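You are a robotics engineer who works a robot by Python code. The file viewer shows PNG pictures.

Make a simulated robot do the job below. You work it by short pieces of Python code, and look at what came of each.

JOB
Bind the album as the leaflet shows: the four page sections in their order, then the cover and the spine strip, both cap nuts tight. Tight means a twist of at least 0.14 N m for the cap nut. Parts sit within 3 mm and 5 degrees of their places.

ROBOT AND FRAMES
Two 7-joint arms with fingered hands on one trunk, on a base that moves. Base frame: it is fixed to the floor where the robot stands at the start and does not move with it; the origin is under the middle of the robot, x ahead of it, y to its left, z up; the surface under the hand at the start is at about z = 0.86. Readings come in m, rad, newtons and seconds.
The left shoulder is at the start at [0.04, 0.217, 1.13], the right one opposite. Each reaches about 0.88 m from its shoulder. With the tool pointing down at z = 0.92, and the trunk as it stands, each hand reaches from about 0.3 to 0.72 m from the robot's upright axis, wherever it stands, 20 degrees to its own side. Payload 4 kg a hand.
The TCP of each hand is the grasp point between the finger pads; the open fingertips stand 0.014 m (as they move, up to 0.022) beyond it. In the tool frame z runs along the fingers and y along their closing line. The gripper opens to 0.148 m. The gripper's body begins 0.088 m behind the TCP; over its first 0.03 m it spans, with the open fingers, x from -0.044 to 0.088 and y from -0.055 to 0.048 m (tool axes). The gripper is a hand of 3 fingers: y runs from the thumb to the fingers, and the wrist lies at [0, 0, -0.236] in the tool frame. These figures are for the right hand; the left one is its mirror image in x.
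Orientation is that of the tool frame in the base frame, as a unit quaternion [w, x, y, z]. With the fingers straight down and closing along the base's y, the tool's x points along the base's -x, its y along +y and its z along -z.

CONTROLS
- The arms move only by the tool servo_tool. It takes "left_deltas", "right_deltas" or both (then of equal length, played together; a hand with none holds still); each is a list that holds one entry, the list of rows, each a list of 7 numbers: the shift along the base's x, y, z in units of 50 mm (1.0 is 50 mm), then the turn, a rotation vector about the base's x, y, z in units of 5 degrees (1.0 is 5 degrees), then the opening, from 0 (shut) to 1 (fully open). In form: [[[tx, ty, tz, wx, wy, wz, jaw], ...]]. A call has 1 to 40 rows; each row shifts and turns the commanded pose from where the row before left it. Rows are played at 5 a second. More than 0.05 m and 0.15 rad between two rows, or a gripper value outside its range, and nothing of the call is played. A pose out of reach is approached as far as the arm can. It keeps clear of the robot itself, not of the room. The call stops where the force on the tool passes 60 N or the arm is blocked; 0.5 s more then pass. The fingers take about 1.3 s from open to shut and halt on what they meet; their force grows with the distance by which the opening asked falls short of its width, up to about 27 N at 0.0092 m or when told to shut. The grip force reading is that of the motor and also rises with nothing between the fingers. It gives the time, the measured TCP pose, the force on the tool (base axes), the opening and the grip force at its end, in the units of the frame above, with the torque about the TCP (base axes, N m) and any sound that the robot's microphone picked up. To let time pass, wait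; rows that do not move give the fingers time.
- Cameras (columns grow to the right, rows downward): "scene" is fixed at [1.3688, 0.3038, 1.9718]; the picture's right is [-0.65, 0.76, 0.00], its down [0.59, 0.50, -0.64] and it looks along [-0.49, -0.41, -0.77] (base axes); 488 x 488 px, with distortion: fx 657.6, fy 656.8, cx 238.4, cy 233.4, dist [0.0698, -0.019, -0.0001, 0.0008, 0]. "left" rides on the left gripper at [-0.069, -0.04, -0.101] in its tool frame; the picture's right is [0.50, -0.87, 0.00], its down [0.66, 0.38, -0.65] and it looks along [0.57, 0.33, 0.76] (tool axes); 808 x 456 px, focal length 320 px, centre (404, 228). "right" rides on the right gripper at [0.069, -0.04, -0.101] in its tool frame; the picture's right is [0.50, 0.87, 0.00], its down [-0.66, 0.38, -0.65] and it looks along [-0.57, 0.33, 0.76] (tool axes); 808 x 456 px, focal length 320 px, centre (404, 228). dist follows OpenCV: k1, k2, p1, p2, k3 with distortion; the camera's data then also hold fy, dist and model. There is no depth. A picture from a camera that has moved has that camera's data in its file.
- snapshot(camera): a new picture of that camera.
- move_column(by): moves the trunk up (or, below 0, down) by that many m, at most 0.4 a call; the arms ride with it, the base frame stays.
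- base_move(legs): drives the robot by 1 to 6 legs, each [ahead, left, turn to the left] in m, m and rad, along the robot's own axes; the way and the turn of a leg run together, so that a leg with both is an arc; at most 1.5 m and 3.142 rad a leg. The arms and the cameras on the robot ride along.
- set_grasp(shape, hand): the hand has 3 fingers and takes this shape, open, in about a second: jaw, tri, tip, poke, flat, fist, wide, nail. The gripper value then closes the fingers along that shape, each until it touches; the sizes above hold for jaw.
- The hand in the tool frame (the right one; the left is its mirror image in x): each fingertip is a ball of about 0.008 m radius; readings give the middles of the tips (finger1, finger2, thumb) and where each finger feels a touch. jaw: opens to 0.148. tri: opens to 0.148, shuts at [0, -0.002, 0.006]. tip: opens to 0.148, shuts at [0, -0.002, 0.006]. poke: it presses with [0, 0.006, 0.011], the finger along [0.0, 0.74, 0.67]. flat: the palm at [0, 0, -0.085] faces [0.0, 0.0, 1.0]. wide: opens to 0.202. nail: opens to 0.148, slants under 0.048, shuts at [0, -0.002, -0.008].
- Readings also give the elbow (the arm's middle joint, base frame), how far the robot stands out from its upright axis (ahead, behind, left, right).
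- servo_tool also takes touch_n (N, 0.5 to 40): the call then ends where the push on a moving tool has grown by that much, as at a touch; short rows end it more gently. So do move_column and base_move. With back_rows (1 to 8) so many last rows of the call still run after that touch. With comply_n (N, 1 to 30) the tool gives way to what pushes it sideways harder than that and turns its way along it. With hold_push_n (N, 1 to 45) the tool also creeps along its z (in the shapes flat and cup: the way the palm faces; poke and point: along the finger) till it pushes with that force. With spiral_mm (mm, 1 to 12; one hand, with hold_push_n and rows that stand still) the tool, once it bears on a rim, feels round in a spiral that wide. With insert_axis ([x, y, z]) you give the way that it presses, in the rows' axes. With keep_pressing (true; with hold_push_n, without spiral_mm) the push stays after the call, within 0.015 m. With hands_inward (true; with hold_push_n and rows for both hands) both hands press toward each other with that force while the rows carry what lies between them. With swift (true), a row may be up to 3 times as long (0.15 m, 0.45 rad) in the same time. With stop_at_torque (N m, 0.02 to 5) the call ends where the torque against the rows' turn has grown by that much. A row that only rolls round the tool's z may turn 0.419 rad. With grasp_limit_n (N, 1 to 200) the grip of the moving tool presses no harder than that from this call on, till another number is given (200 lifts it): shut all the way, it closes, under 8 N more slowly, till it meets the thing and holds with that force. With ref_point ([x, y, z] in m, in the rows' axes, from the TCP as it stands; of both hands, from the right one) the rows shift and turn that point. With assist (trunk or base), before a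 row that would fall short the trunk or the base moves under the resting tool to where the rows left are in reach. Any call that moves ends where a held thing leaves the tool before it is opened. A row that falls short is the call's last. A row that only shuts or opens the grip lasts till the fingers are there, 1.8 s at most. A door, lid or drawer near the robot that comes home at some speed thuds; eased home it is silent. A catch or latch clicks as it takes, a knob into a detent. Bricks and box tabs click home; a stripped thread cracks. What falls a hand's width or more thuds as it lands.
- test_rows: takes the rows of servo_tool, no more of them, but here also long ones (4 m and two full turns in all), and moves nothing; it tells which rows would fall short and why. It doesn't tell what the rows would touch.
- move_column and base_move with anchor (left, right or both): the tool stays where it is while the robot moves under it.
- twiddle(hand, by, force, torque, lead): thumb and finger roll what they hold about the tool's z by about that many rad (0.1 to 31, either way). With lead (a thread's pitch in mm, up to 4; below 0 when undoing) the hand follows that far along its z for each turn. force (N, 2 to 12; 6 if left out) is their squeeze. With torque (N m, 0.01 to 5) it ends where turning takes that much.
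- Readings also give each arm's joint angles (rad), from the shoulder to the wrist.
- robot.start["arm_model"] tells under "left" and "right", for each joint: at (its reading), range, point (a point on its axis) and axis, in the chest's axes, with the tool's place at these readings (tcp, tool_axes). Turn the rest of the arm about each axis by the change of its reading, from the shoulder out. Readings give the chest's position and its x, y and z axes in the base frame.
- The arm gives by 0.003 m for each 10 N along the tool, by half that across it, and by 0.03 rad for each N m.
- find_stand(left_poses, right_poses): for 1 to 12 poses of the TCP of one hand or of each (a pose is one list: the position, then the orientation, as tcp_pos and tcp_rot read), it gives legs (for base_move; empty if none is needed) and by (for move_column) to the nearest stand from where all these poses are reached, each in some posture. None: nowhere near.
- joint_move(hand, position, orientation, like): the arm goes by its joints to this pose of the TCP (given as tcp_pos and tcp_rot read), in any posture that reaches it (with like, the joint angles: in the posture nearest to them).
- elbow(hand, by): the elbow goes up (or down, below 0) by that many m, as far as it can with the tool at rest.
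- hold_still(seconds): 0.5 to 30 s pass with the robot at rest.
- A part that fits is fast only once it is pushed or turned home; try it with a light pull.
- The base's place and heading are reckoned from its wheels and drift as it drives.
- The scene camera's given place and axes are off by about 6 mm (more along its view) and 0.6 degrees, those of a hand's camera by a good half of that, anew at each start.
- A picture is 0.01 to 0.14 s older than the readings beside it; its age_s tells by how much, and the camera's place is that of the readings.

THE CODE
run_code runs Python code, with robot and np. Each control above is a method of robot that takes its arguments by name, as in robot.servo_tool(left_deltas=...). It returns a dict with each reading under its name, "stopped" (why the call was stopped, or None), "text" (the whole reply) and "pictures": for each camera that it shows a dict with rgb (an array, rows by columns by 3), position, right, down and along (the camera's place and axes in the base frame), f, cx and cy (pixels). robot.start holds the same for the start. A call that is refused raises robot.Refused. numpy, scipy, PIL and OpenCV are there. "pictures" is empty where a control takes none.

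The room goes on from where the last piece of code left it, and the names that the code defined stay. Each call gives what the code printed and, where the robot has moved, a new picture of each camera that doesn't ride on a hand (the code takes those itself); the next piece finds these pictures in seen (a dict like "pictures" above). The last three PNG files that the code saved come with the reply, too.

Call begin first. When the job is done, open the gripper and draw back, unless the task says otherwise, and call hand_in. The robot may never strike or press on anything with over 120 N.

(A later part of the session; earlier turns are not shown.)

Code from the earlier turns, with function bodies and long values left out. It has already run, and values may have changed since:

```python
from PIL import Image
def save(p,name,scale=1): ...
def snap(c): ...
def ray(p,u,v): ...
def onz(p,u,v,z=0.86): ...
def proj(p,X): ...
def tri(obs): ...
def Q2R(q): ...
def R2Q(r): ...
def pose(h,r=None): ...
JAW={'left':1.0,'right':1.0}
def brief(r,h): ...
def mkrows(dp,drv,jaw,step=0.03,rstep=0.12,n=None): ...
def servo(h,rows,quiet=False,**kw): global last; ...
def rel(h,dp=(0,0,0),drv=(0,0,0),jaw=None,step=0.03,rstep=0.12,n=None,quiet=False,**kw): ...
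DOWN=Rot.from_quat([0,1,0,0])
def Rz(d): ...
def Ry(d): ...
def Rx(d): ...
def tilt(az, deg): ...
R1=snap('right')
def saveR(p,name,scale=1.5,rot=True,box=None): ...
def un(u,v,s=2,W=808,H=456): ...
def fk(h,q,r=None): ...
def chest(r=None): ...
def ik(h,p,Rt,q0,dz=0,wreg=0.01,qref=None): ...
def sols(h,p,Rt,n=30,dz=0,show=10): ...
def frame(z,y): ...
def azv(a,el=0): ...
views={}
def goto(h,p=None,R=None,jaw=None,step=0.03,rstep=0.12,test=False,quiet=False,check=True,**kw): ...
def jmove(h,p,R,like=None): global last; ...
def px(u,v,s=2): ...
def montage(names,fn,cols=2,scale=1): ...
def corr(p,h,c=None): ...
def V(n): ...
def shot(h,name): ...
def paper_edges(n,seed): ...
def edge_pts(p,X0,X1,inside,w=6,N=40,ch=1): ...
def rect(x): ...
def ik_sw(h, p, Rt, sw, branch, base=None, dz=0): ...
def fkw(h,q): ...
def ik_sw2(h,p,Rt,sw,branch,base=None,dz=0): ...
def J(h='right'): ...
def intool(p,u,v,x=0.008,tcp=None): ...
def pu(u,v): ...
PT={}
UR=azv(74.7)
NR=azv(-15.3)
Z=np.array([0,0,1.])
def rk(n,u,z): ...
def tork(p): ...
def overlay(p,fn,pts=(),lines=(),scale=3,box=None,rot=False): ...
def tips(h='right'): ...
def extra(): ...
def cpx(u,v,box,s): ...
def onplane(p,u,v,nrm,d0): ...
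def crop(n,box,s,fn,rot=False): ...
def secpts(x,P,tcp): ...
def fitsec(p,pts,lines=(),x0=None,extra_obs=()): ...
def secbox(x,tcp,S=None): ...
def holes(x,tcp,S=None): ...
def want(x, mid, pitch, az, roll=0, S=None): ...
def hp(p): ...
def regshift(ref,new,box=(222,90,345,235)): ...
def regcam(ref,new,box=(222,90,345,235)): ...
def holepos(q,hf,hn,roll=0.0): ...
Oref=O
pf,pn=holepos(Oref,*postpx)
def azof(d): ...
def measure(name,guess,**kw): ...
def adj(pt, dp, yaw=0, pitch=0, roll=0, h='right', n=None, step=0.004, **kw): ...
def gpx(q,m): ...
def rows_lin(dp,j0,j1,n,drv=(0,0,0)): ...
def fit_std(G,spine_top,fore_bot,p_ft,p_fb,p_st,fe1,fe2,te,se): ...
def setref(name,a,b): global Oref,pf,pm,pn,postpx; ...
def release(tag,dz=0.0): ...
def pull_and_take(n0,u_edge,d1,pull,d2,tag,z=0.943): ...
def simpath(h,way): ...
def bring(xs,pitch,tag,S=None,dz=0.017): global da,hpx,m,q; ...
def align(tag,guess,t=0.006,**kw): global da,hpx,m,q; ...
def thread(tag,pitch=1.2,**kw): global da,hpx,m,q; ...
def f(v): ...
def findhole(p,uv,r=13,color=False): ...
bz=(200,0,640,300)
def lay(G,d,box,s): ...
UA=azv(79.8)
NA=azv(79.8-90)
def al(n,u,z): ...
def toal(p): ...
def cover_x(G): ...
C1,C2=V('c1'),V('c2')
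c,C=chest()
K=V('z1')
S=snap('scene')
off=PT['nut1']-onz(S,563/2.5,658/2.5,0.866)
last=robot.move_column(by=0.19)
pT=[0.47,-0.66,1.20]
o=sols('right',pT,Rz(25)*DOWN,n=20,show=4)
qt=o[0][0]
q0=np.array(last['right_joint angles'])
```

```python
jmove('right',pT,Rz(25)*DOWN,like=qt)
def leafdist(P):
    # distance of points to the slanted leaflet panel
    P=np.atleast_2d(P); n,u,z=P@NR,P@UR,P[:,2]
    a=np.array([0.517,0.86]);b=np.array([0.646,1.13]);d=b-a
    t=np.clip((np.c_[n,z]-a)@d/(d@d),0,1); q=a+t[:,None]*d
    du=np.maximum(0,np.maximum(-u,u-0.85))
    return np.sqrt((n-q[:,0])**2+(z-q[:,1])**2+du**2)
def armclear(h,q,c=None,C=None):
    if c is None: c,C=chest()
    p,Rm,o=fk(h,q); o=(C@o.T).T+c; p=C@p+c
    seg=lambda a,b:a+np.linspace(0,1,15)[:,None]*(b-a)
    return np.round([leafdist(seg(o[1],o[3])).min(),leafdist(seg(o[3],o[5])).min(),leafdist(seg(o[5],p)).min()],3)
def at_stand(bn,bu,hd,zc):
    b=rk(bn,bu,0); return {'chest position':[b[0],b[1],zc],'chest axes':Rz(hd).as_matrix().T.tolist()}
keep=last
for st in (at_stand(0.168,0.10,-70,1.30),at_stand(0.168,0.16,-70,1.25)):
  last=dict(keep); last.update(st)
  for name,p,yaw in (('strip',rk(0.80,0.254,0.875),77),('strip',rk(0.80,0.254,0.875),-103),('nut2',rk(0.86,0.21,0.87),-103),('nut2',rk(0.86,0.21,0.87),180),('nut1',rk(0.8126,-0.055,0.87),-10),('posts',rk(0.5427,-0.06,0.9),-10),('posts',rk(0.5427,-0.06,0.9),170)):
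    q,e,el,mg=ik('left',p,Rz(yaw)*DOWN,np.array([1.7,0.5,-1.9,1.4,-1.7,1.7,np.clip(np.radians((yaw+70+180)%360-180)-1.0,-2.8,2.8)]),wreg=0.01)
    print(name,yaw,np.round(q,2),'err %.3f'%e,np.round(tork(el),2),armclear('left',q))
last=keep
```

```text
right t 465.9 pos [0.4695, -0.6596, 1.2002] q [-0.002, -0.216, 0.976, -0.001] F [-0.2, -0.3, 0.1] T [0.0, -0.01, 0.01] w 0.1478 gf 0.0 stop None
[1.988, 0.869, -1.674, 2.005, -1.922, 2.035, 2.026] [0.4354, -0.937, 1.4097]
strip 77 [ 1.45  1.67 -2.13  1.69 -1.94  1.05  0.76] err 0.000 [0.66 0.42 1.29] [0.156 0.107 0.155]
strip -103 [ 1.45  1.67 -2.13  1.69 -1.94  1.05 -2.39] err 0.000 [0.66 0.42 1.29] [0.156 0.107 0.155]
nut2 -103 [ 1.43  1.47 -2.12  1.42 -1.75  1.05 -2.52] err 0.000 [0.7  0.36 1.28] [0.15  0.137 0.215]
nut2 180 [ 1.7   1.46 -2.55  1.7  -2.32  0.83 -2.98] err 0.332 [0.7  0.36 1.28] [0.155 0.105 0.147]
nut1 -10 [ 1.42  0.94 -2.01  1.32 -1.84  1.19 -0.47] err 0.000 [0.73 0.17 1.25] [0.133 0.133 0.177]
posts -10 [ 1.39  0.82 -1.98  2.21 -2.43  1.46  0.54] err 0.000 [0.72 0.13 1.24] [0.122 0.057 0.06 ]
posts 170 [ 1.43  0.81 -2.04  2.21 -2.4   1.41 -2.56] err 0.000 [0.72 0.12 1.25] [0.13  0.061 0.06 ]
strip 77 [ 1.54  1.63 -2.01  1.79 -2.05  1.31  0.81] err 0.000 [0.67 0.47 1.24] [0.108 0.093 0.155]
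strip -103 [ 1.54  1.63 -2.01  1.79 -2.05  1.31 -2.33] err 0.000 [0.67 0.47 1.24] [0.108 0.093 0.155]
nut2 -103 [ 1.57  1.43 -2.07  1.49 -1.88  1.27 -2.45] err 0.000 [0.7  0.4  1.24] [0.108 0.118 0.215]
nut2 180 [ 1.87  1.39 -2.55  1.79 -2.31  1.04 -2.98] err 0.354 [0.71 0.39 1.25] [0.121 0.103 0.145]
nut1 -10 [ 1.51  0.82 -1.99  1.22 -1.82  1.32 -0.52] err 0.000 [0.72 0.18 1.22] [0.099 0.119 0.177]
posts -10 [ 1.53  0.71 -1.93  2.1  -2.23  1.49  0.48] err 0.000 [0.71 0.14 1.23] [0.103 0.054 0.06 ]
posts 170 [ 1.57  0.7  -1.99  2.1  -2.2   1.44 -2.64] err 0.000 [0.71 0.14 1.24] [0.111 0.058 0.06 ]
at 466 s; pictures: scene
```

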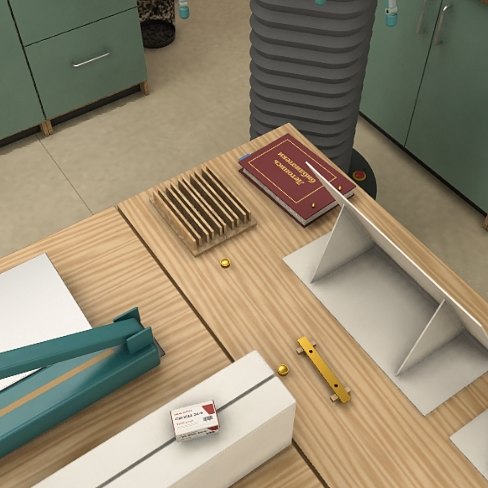

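```python
def basepose():
    x,y,h=last['robot x, y, heading']; return np.array([x,y,0]),np.degrees(h)
def drive(n=None,u=None,hd=None,**kw):
    global last
    b,h=basepose(); legs=[]
    if n is not None:
        d=Rz(-h).apply(rk(n,u,0)-b); legs.append([float(d[0]),float(d[1]),0.0])
    if hd is not None: legs.append([0.0,0.0,float(np.radians(hd-h))])
    last=robot.base_move(legs=legs,**kw); b,h=basepose(); print('base n,u',tork(b)[:2],'hd %.1f'%h,last['stopped'])
goto('left',[0.33,-0.28,1.27])
drive(0.06,-0.58,-50)
drive(0.07,0.06)
print(tork(pose('left')[0]),tork(pose('right')[0]))
shot('left','d1');shot('right','d2');montage(['d1','d2'],'a.png',cols=1,scale=1.5)
```

```text
left t 466.5 pos [0.3302, -0.2805, 1.2722] q [0.0, -0.343, 0.939, 0.0] F [0.0, 0.1, -1.1] T [-0.01, 0.01, -0.03] w 0.148 gf 0.0 stop None
base n,u [ 0.0596 -0.5812] hd -52.5 None
base n,u [0.0647 0.0701] hd -52.8 None
[ 0.5268 -0.0825  1.2712] [ 0.2556 -0.3811  1.1981]
at 475 s; pictures: scene, a.png
```

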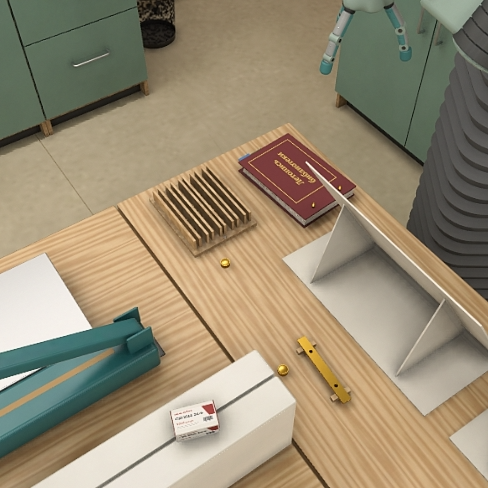

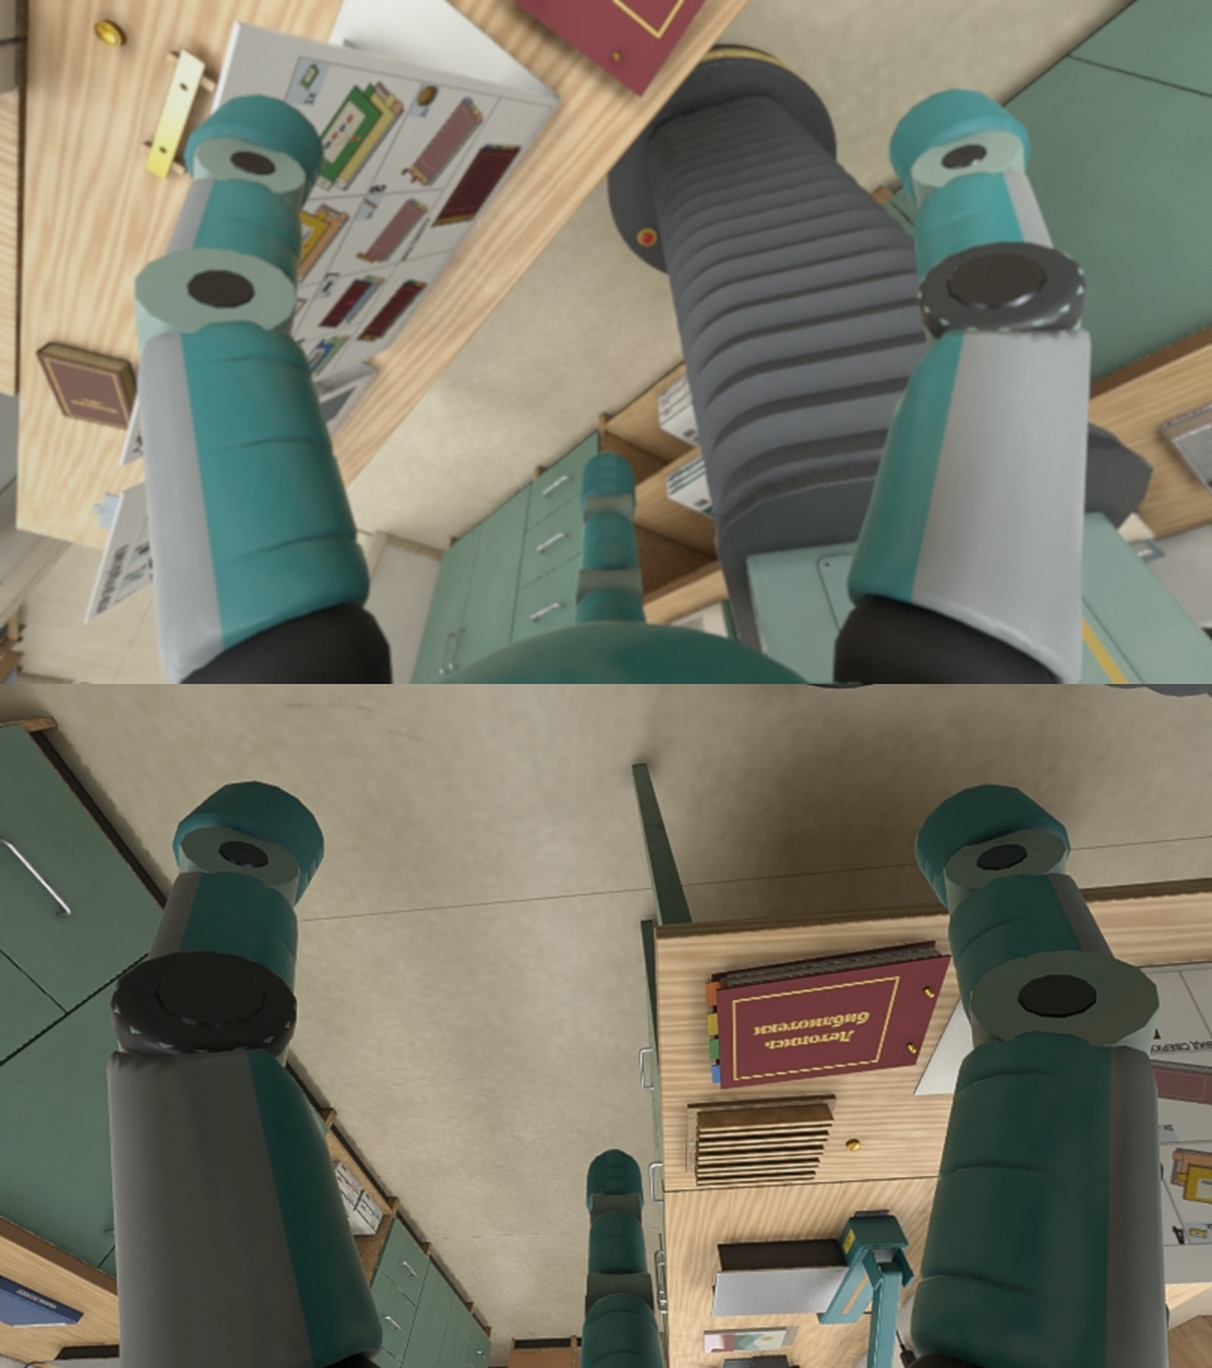

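```python
D1,D2=V('d1'),V('d2')
ORG=np.zeros(3)
def rk(n,u,z): return ORG+NR*n+UR*u+Z*z
def tork(p): return np.array([(p-ORG)@NR,(p-ORG)@UR,p[2]])
def leafdist(P):
    P=np.atleast_2d(P)-ORG; n,u,z=P@NR,P@UR,P[:,2]
    a=np.array([0.517,0.86]);b=np.array([0.646,1.13]);d=b-a
    t=np.clip((np.c_[n,z]-a)@d/(d@d),0,1); q=a+t[:,None]*d
    du=np.maximum(0,np.maximum(-u,u-0.85))
    return np.sqrt((n-q[:,0])**2+(z-q[:,1])**2+du**2)
print('old: corner',tork(onz(V('z2'),*px(477,570))),'posts',tork(pf),tork(pn),'nut1',tork(PT['nut1']),'leaf corner',tork(onz(Oref,*px(616,289))))
print('new corner',tork(onz(D2,*px(656,937-684,1.5))),'posts',tork(onz(D2,*px(912,1050-684,1.5),0.902)),tork(onz(D2,*px(931,994-684,1.5),0.902)),'nut1',tork(onz(D2,*px(853,1145-684,1.5),0.868)))
print('left: near post',tork(onz(D1,*px(617,57,1.5),0.902)),'leaf corner',tork(onz(D1,*px(560,99,1.5))),'edge',tork(onz(D1,*px(747,0,1.5))),tork(onz(D1,*px(338,495,1.5))),'leaf top',tork(onz(D1,*px(238,22,1.5),1.129)))
print('nut2',tork(onz(D1,*px(108,33,1.5),0.868)),'holes',tork(onz(D1,*px(184,87,1.5),0.872)),tork(onz(D1,*px(163,150,1.5),0.872)))
```

```text
old: corner [ 0.4377 -0.3411  0.86  ] posts [ 0.5826 -0.0558  0.9004] [ 0.5029 -0.0629  0.9004] nut1 [ 0.8125 -0.0548  0.8661] leaf corner [0.5172 0.0036 0.86  ]
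new corner [ 0.4346 -0.3562  0.86  ] posts [ 0.5936 -0.0814  0.902 ] [ 0.5137 -0.0843  0.902 ] nut1 [ 0.8221 -0.0885  0.868 ]
left: near post [ 0.5167 -0.0823  0.902 ] leaf corner [ 0.5338 -0.0147  0.86  ] edge [ 0.4474 -0.1794  0.86  ] [0.487  0.8393 0.86  ] leaf top [ 0.6818 -0.0257  1.129 ]
nut2 [0.8848 0.1798 0.868 ] holes [0.8229 0.1865 0.872 ] [0.8316 0.266  0.872 ]
at 475 s; pictures: none, as the robot has not moved
```

```python
LM={'corner':(0.436,-0.340),'pf':(0.5826,-0.0558),'pn':(0.5029,-0.0629),'nut1':(0.8125,-0.0548),'leaf':(0.5172,0.0036)}
def refit(pairs):
    global ORG,NR,UR,UA,NA,TAZ
    a=np.array([LM[k] if isinstance(k,str) else k for k,_ in pairs]);b=np.array([p[:2] for _,p in pairs])
    a0,b0=a-a.mean(0),b-b.mean(0); th=np.arctan2((a0[:,0]*b0[:,1]-a0[:,1]*b0[:,0]).sum(),(a0*b0).sum())
    TAZ=np.degrees(th); NR=azv(TAZ);UR=azv(TAZ+90); ORG=np.r_[b.mean(0),0]-NR*a.mean(0)[0]-UR*a.mean(0)[1]
    NA=azv(TAZ+5.1);UA=azv(TAZ+95.1)
    print('table az %.2f'%TAZ,ORG,'res',[np.round((tork(np.r_[p,0])[:2]-k)*1000,1).tolist() for k,p in zip(a,b)])
refit([('corner',onz(D2,*px(656,937-684,1.5))),('pf',onz(D2,*px(912,1050-684,1.5),0.902)),('pn',onz(D2,*px(931,994-684,1.5),0.902)),('nut1',onz(D2,*px(853,1145-684,1.5),0.868)),('pn',onz(D1,*px(617,57,1.5),0.902)),('leaf',onz(D1,*px(560,99,1.5)))])
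print('edge',tork(onz(D1,*px(747,0,1.5))),tork(onz(D1,*px(338,495,1.5))),'leaf top',tork(onz(D1,*px(238,22,1.5),1.129)))
print('nut2',tork(onz(D1,*px(108,33,1.5),0.868)),'holes',tork(onz(D1,*px(184,87,1.5),0.872)),tork(onz(D1,*px(163,150,1.5),0.872)))
print(tork(basepose()[0]))
drive(0.15,0.09)
J('left')
```

```text
table az -18.01 [ 0.0157 -0.0002  0.    ] res [[0.0, 0.1], [-0.8, -2.1], [-0.7, -1.6], [-2.2, 0.7], [2.1, 0.5], [1.7, 2.3]]
edge [ 0.4403 -0.1627  0.86  ] [0.4317 0.8568 0.86  ] leaf top [0.6673 0.0019 1.129 ]
nut2 [0.8603 0.2169 0.868 ] holes [0.7981 0.2206 0.872 ] [0.8031 0.3004 0.872 ]
[0.0463 0.0684 0.    ]
base n,u [0.1473 0.0889] hd -53.3 None
[2.105, 0.618, -1.667, 1.756, -1.829, 2.101, -0.878] [0.6909, 0.0308, 1.4623] tips [[-0.0708, 0.0409, 0.0049], [0.0709, 0.0406, 0.0055], [0.0, -0.0821, 0.0065]]
at 476 s; pictures: scene
```

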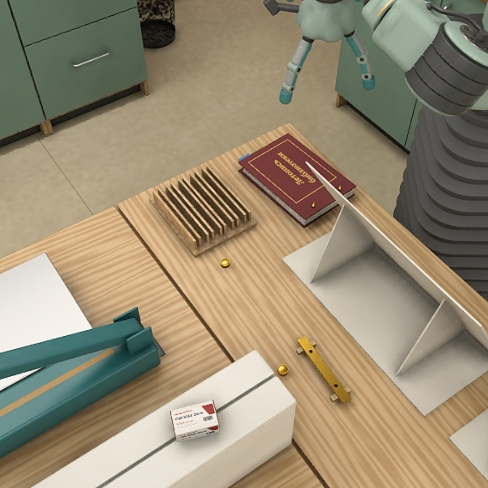

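```python
def AC(h='left'): print('clear',armclear(h,np.array(last[h+'_joint angles'])),'tcp',tork(pose(h)[0]),last[h+'_joint angles'],'elbow',tork(np.array(last[h+'_elbow'])))
Rs=Rz(TAZ+86.4)*DOWN
goto('left',rk(0.78,0.10,1.25),Rz(TAZ+40)*DOWN); AC(); shot('left','g3')
goto('left',rk(0.80,0.25,1.15),Rs); AC(); shot('left','g4')
montage(['g3','g4'],'a.png',cols=1,scale=1.5)
```

```text
left t 479.5 pos [0.7881, -0.1487, 1.2506] q [-0.005, -0.191, 0.982, 0.0] F [-0.4, -0.1, 0.1] T [0.03, -0.05, 0.0] w 0.148 gf 0.1 stop None
clear [0.28  0.295 0.179] tcp [0.7805 0.0977 1.2506] [2.117, 0.892, -1.857, 1.431, -2.025, 2.194, -0.513] elbow [0.6363 0.3317 1.4263]
left t 481.6 pos [0.8567, -0.008, 1.1471] q [0.003, -0.563, 0.827, 0.003] F [-0.5, 0.6, 0.2] T [0.03, -0.06, 0.01] w 0.148 gf 0.1 stop None
clear [0.22  0.22  0.155] tcp [0.8022 0.2527 1.1471] [1.974, 1.276, -1.834, 1.569, -2.176, 2.094, 0.12] elbow [0.6035 0.4517 1.3459]
at 482 s; pictures: scene, a.png
```

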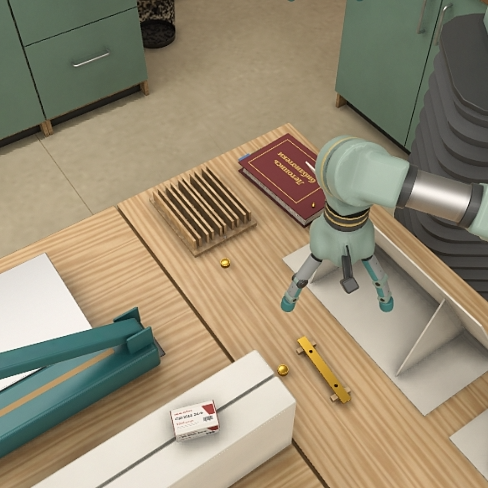

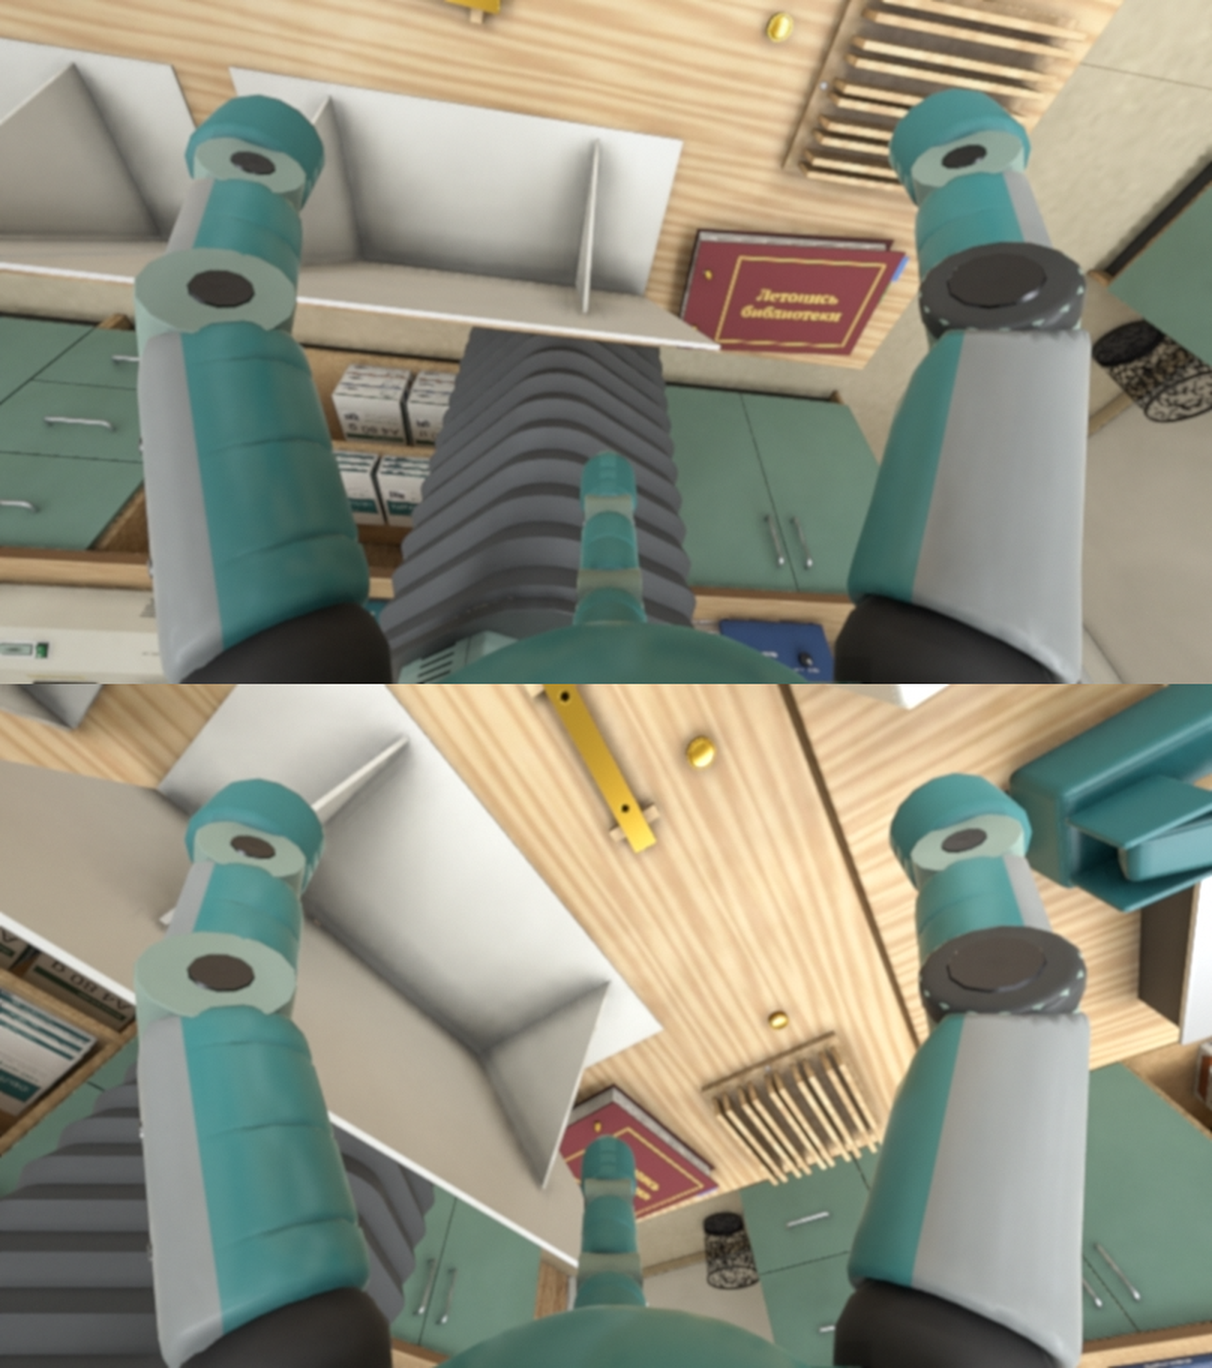

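```python
G3,G4=V('g3'),V('g4')
X,e=tri([(G3,*px(718,346,1.5)),(D1,*px(238,22,1.5))]); print('leaf top',tork(X),e)
print('leaf base rear',tork(onz(G3,*px(682,141,1.5))),tork(onz(G4,*px(662,1029-684,1.5))),'partition',tork(onz(G4,*px(910,707-684,1.5))))
last=robot.elbow(hand='left',by=0.05); AC()
goto('left',rk(0.80,0.26,1.02),Rs,jaw=0.6); AC(); shot('left','g5')
goto('left',rk(0.81,0.245,0.94),Rs); AC(); shot('left','g6')
saveR(views['g5'],'a.png',2,rot=False);saveR(views['g6'],'b.png',2,rot=False)
```

```text
leaf top [0.6696 0.0067 1.1216] [0.0012, 0.0012]
leaf base rear [0.7087 0.008  0.86  ] [0.7081 0.0053 0.86  ] partition [0.9915 0.1633 0.86  ]
clear [0.265 0.26  0.157] tcp [0.8025 0.2524 1.147 ] [2.34, 1.206, -2.363, 1.569, -1.904, 1.836, 0.223] elbow [0.5952 0.4459 1.3899]
left t 484.6 pos [0.8537, -0.0007, 1.0199] q [0.002, -0.562, 0.827, 0.002] F [-0.1, 0.1, -0.2] T [0.02, -0.01, 0.02] w 0.0806 gf 0.2 stop None
clear [0.206 0.173 0.151] tcp [0.7971 0.2587 1.0199] [1.944, 1.274, -2.21, 1.609, -1.927, 1.534, 0.389] elbow [0.6016 0.4496 1.3345]
left t 486.0 pos [0.8648, -0.0199, 0.9399] q [-0.002, -0.562, 0.827, -0.003] F [0.2, -0.8, 0.2] T [0.04, 0.0, -0.02] w 0.0887 gf 0.0 stop None
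clear [0.173 0.132 0.165] tcp [0.8136 0.2439 0.9399] [1.681, 1.178, -2.159, 1.473, -1.827, 1.276, 0.45] elbow [0.6247 0.4175 1.3004]
at 486 s; pictures: scene, a.png, b.png
```

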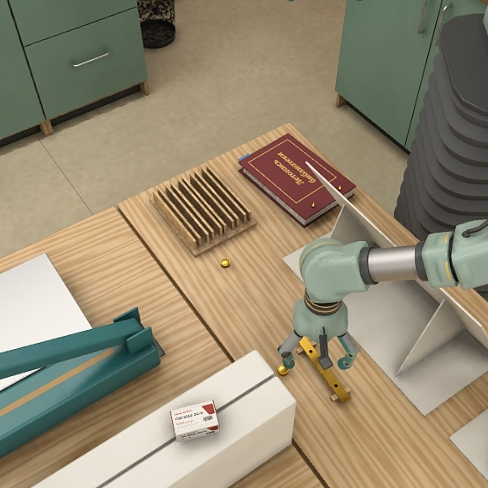

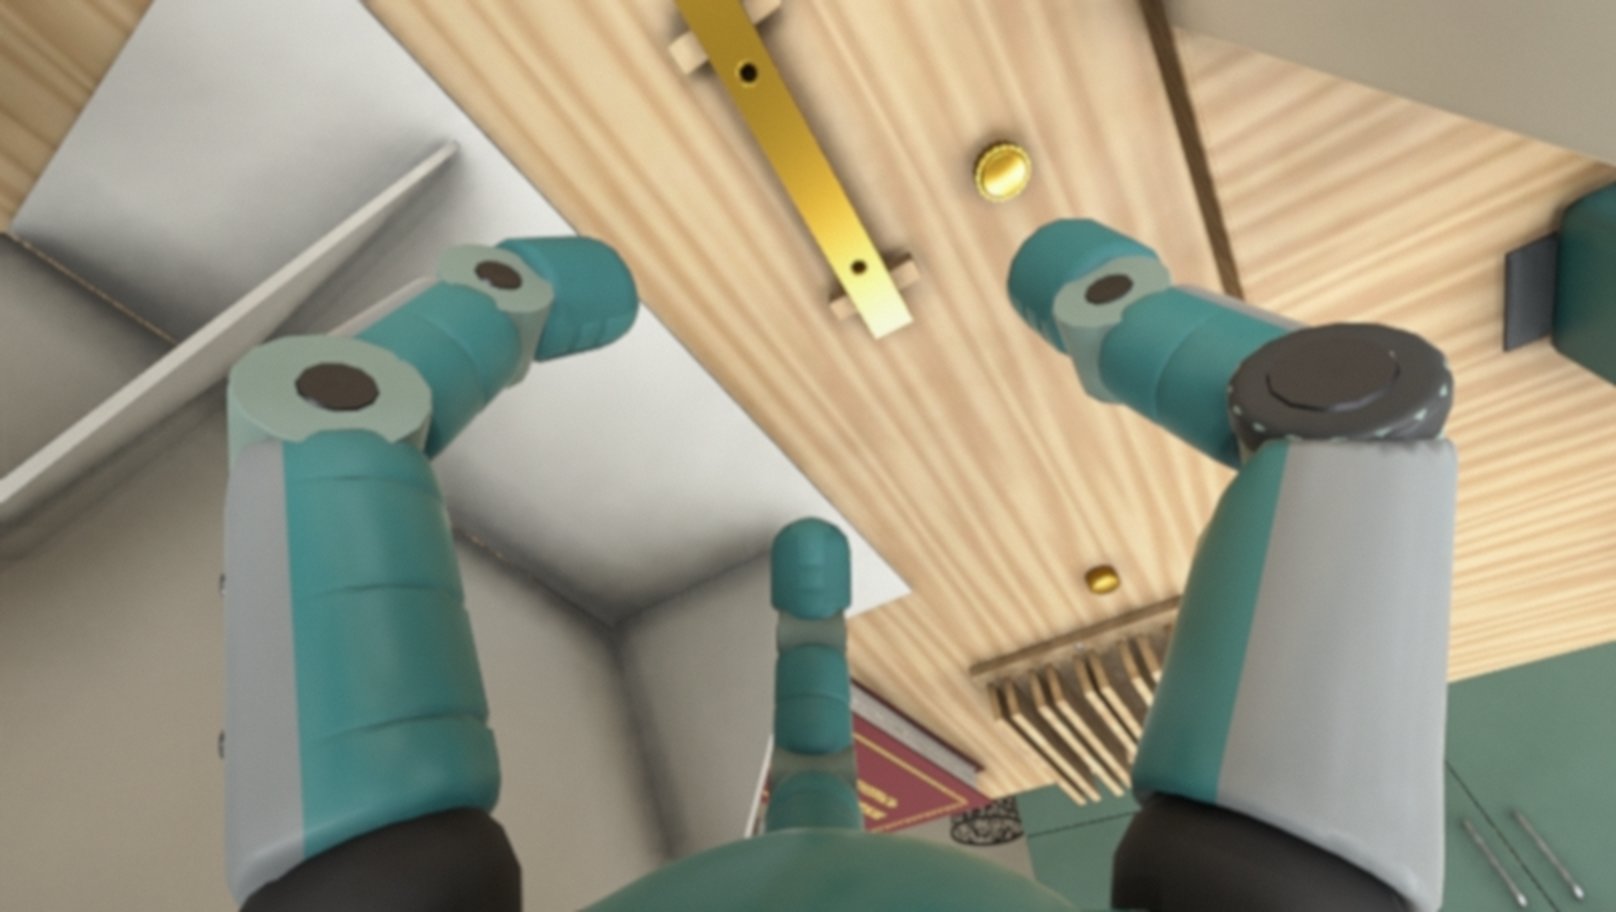

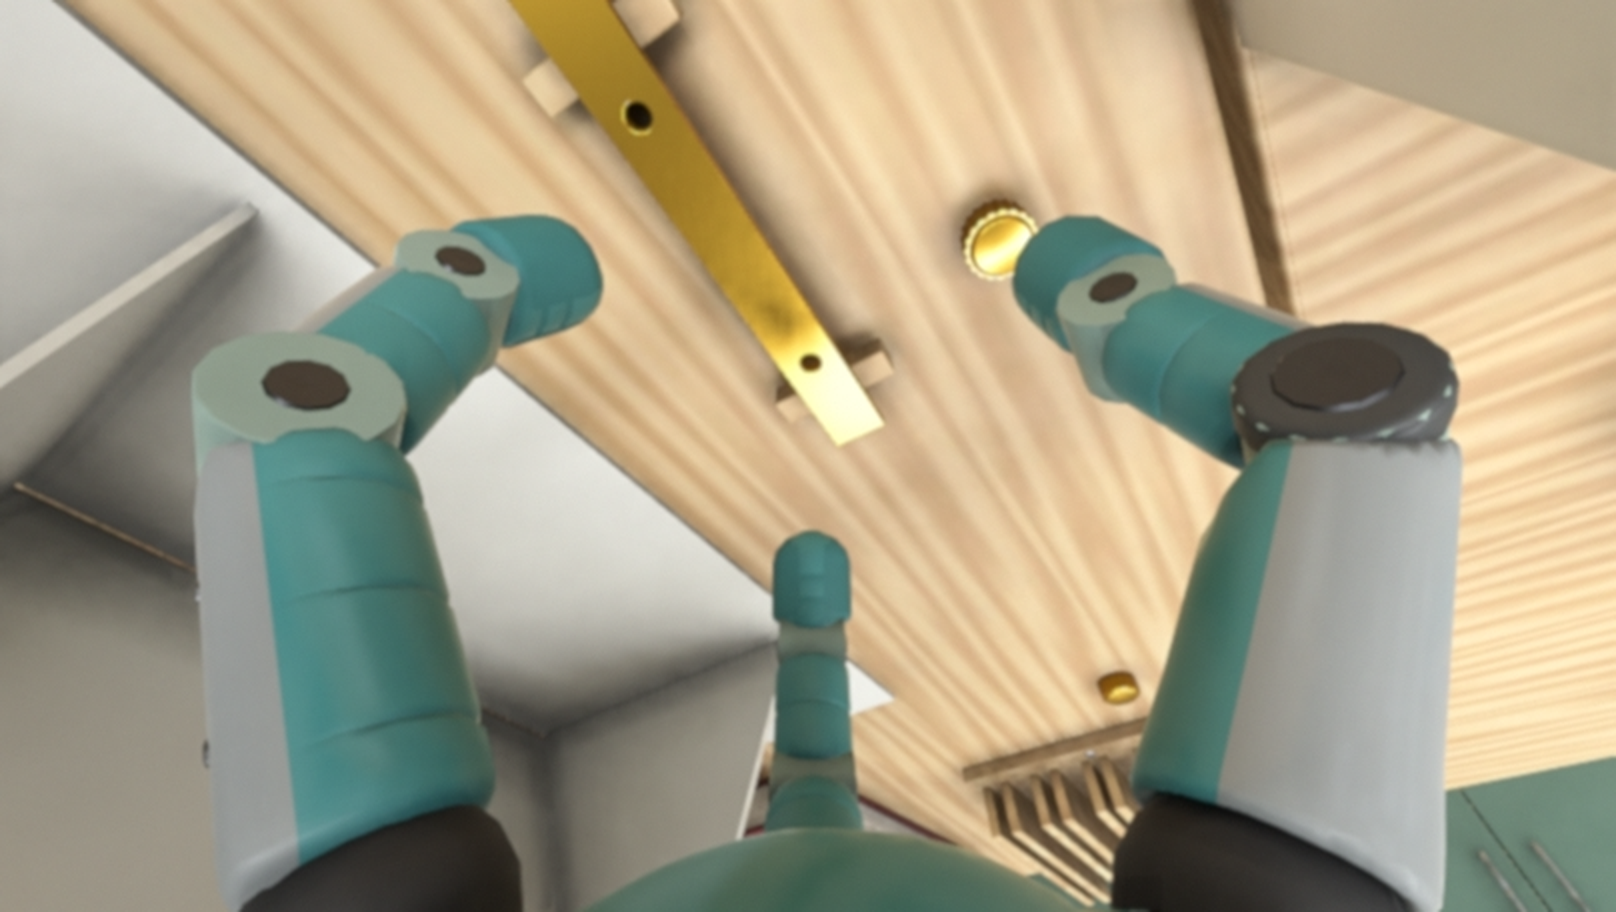

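```python
def leafdist(P):
    P=np.atleast_2d(P)-ORG; n,u,z=P@NR,P@UR,P[:,2]
    a=np.array([0.517,0.86]);b=np.array([0.67,1.125]);d=b-a
    t=np.clip((np.c_[n,z]-a)@d/(d@d),0,1); q=a+t[:,None]*d
    du=np.maximum(0,np.maximum(-u,u-0.85))
    return np.sqrt((n-q[:,0])**2+(z-q[:,1])**2+du**2)
G5,G6=V('g5'),V('g6')
for G,a,b in ((G5,(748,72),(858,267)),(G6,(637,116),(810,362)),(G4,(565*2/1.5,(696-684)*2/1.5),(625*2/1.5,(808-684)*2/1.5))):
    A_,B_=holepos(G,px(*a),px(*b)); print(tork(A_),tork(B_),'az',azof(A_-B_)-TAZ)
print(tork(tri([(G5,*px(748,72)),(G6,*px(637,116)),(G4,*px(565,12,1.5))])[0]),tork(tri([(G5,*px(858,267)),(G6,*px(810,362)),(G4,*px(625,124,1.5))])[0]))
zs=0.872
e1,e2=onz(G6,*px(840,446),zs),onz(G6,*px(885,425),zs); print('end',tork(e1),tork(e2),np.linalg.norm(e1-e2))
print('nut2',tork(tri([(G5,*px(1003,173)),(G6,*px(1000,243)),(G4,*px(702,754-684,1.5))])[0]),tork(onz(G5,*px(1003,173),0.872)),np.linalg.norm(onz(G5,*px(976,173),0.872)-onz(G5,*px(1031,173),0.872)))
print('nut1',tork(onz(G5,*px(1102,583),0.872)),tork(onz(G3,*px(780,28,1.5),0.872)))
crop('n1',(340,0,440,110),10,'a.png'); crop('z1',(510,85,600,135),14,'b.png')
```

```text
[0.8012 0.3006 0.8737] [0.7961 0.2208 0.8737] az 86.33396898492352
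[0.8007 0.3007 0.874 ] [0.7961 0.2208 0.874 ] az 86.68165300278854
[0.8019 0.3001 0.8724] [0.7972 0.2203 0.8724] az 86.63991117937532
[0.8024 0.3009 0.8791] [0.7969 0.2213 0.8754]
end [0.7847 0.1854 0.872 ] [0.8022 0.1846 0.872 ] 0.017484089709726952
nut2 [0.8603 0.2183 0.865 ] [0.8596 0.2213 0.872 ] 0.020511415766461788
nut1 [ 0.8143 -0.042   0.872 ] [ 0.8158 -0.0463  0.872 ]
at 486 s; pictures: a.png, b.png
```

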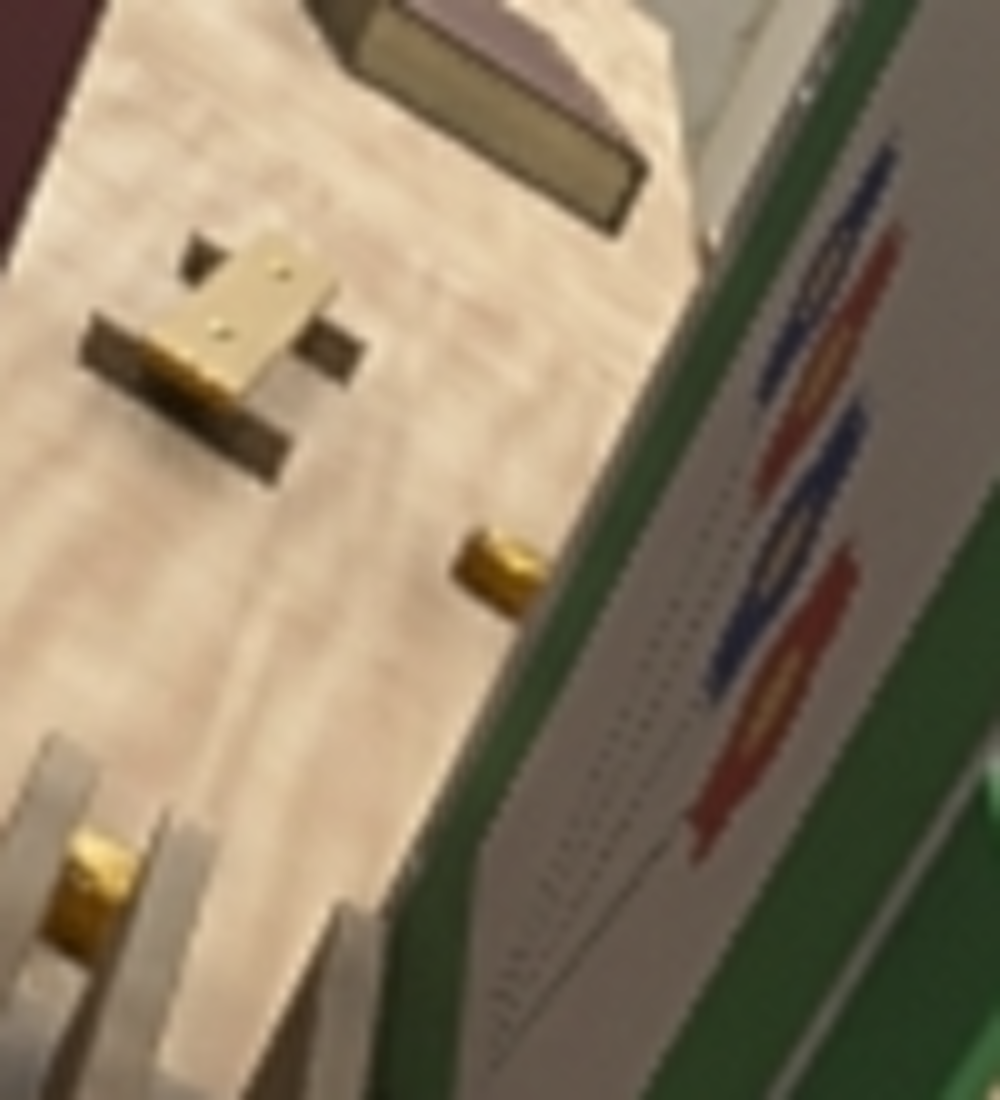

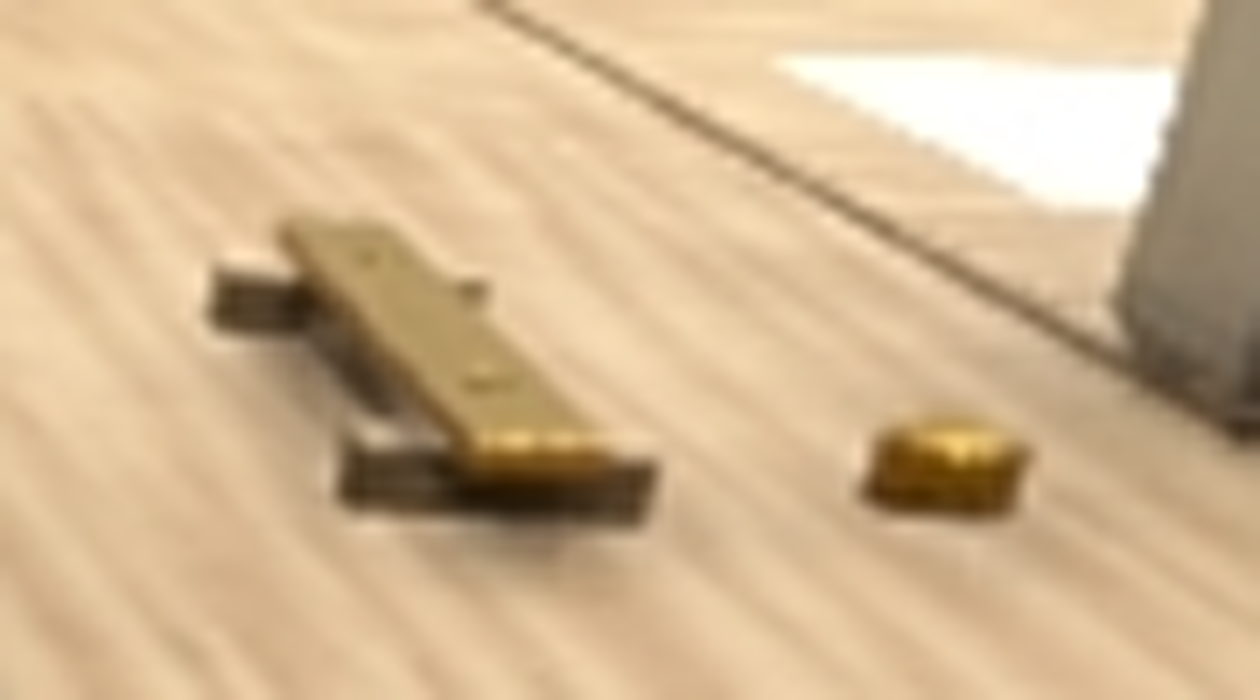

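```python
p=shot('left','st0')
hA=rk(0.8009,0.3006,0.873); hB=rk(0.7961,0.2208,0.873)
tp=tips('left')
overlay(p,'a.png',pts=[hA,hB]+[np.r_[t[:2],0.873] for t in tp],scale=2)
s=robot.snapshot(camera='scene')['pictures']['scene']
Image.fromarray(s['rgb']).resize((976,976),Image.LANCZOS).save('s.png')
print(tork(pose('left')[0]))
```

```text
[0.8136 0.2439 0.9399]
at 486 s; pictures: a.png, s.png
```

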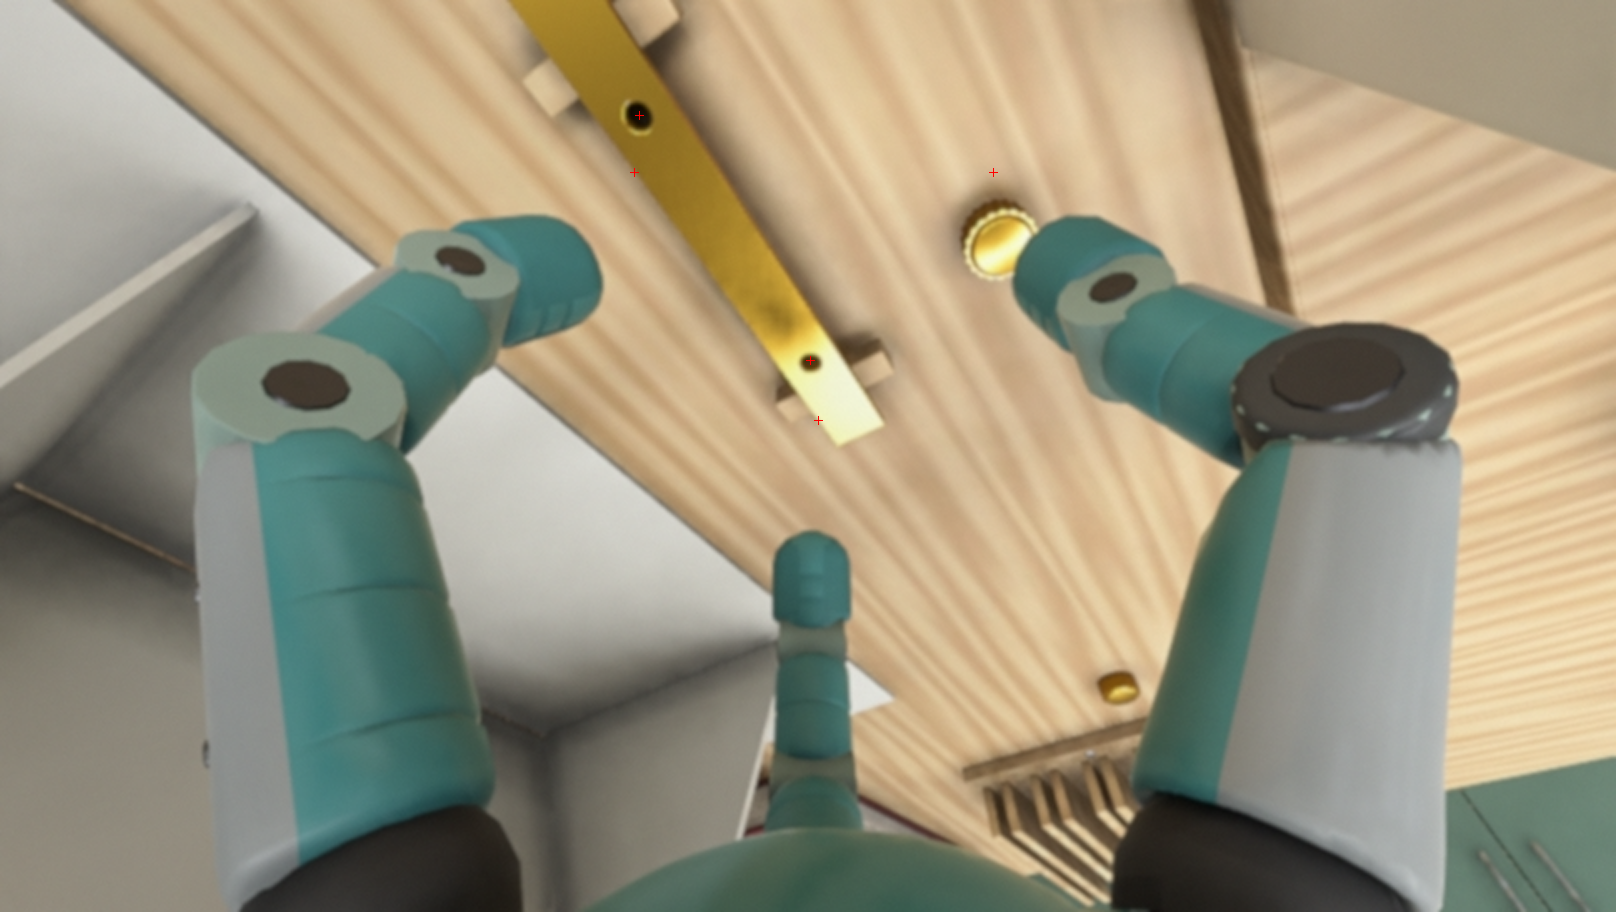

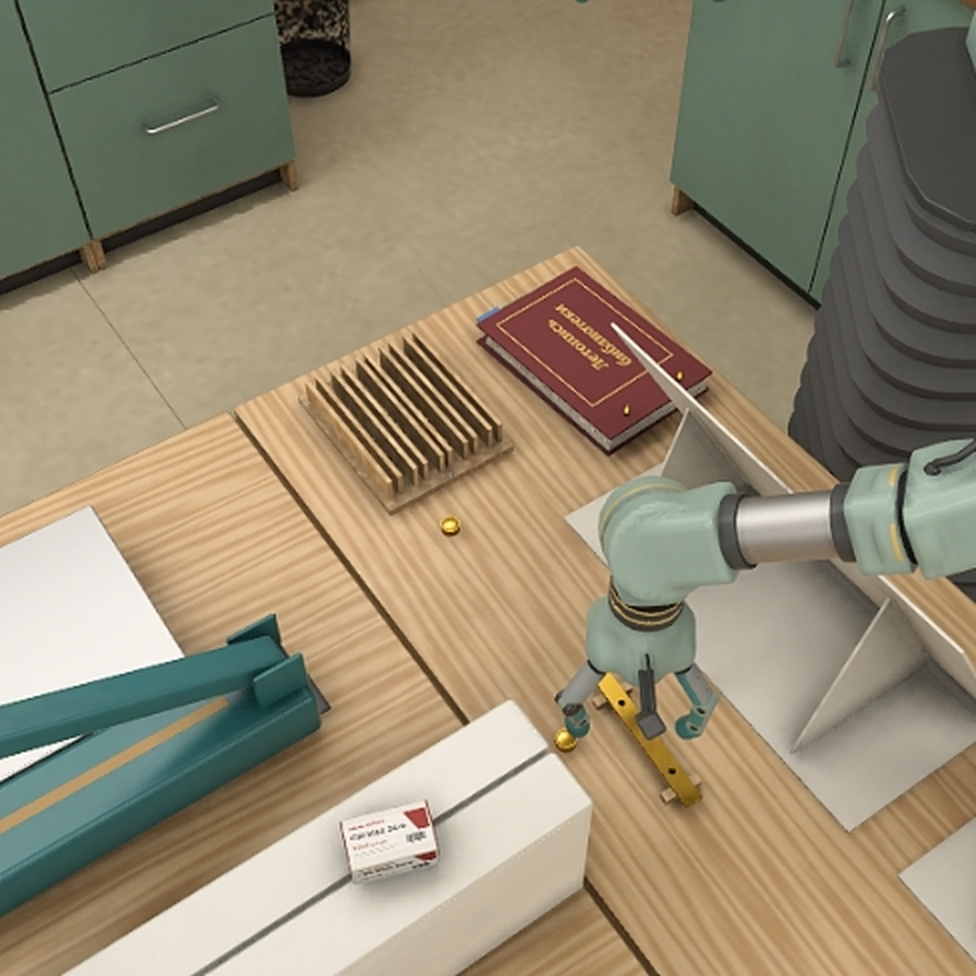

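```python
SC=rk(0.7985,0.2607,0.873)
yt=Rs.apply([0,1,0]); print(tork(ORG+yt))
goto('left',np.r_[(SC+yt*0.0057)[:2],0.935],Rs,jaw=0.36)
goto('left',np.r_[(SC+yt*0.0057)[:2],0.902],Rs,step=0.012)
p=shot('left','st1')
tp=tips('left')
print(last['left_fingertips'],[tork(t) for t in tp])
overlay(p,'a.png',pts=[hA,hB]+[np.r_[t[:2],0.873] for t in tp]+list(tp),scale=2)
```

```text
[-0.998   0.0628  0.    ]
left t 486.8 pos [0.8502, 0.0041, 0.9353] q [0.002, -0.562, 0.827, 0.002] F [0.9, 0.0, 0.9] T [-0.05, -0.02, 0.0] w 0.0568 gf 13.5 stop None
left t 488.1 pos [0.8494, 0.0048, 0.9019] q [0.002, -0.562, 0.827, -0.001] F [0.9, 0.2, 1.5] T [-0.04, -0.02, 0.01] w 0.0529 gf 0.1 stop None
[[-0.0294, 0.0166, 0.0059], [0.0301, 0.017, 0.0062], [0.0002, -0.0341, 0.0058]] [array([0.7766, 0.293 , 0.896 ]), array([0.7725, 0.2336, 0.8956]), array([0.8253, 0.2603, 0.8962])]
at 488 s; pictures: scene, a.png
```

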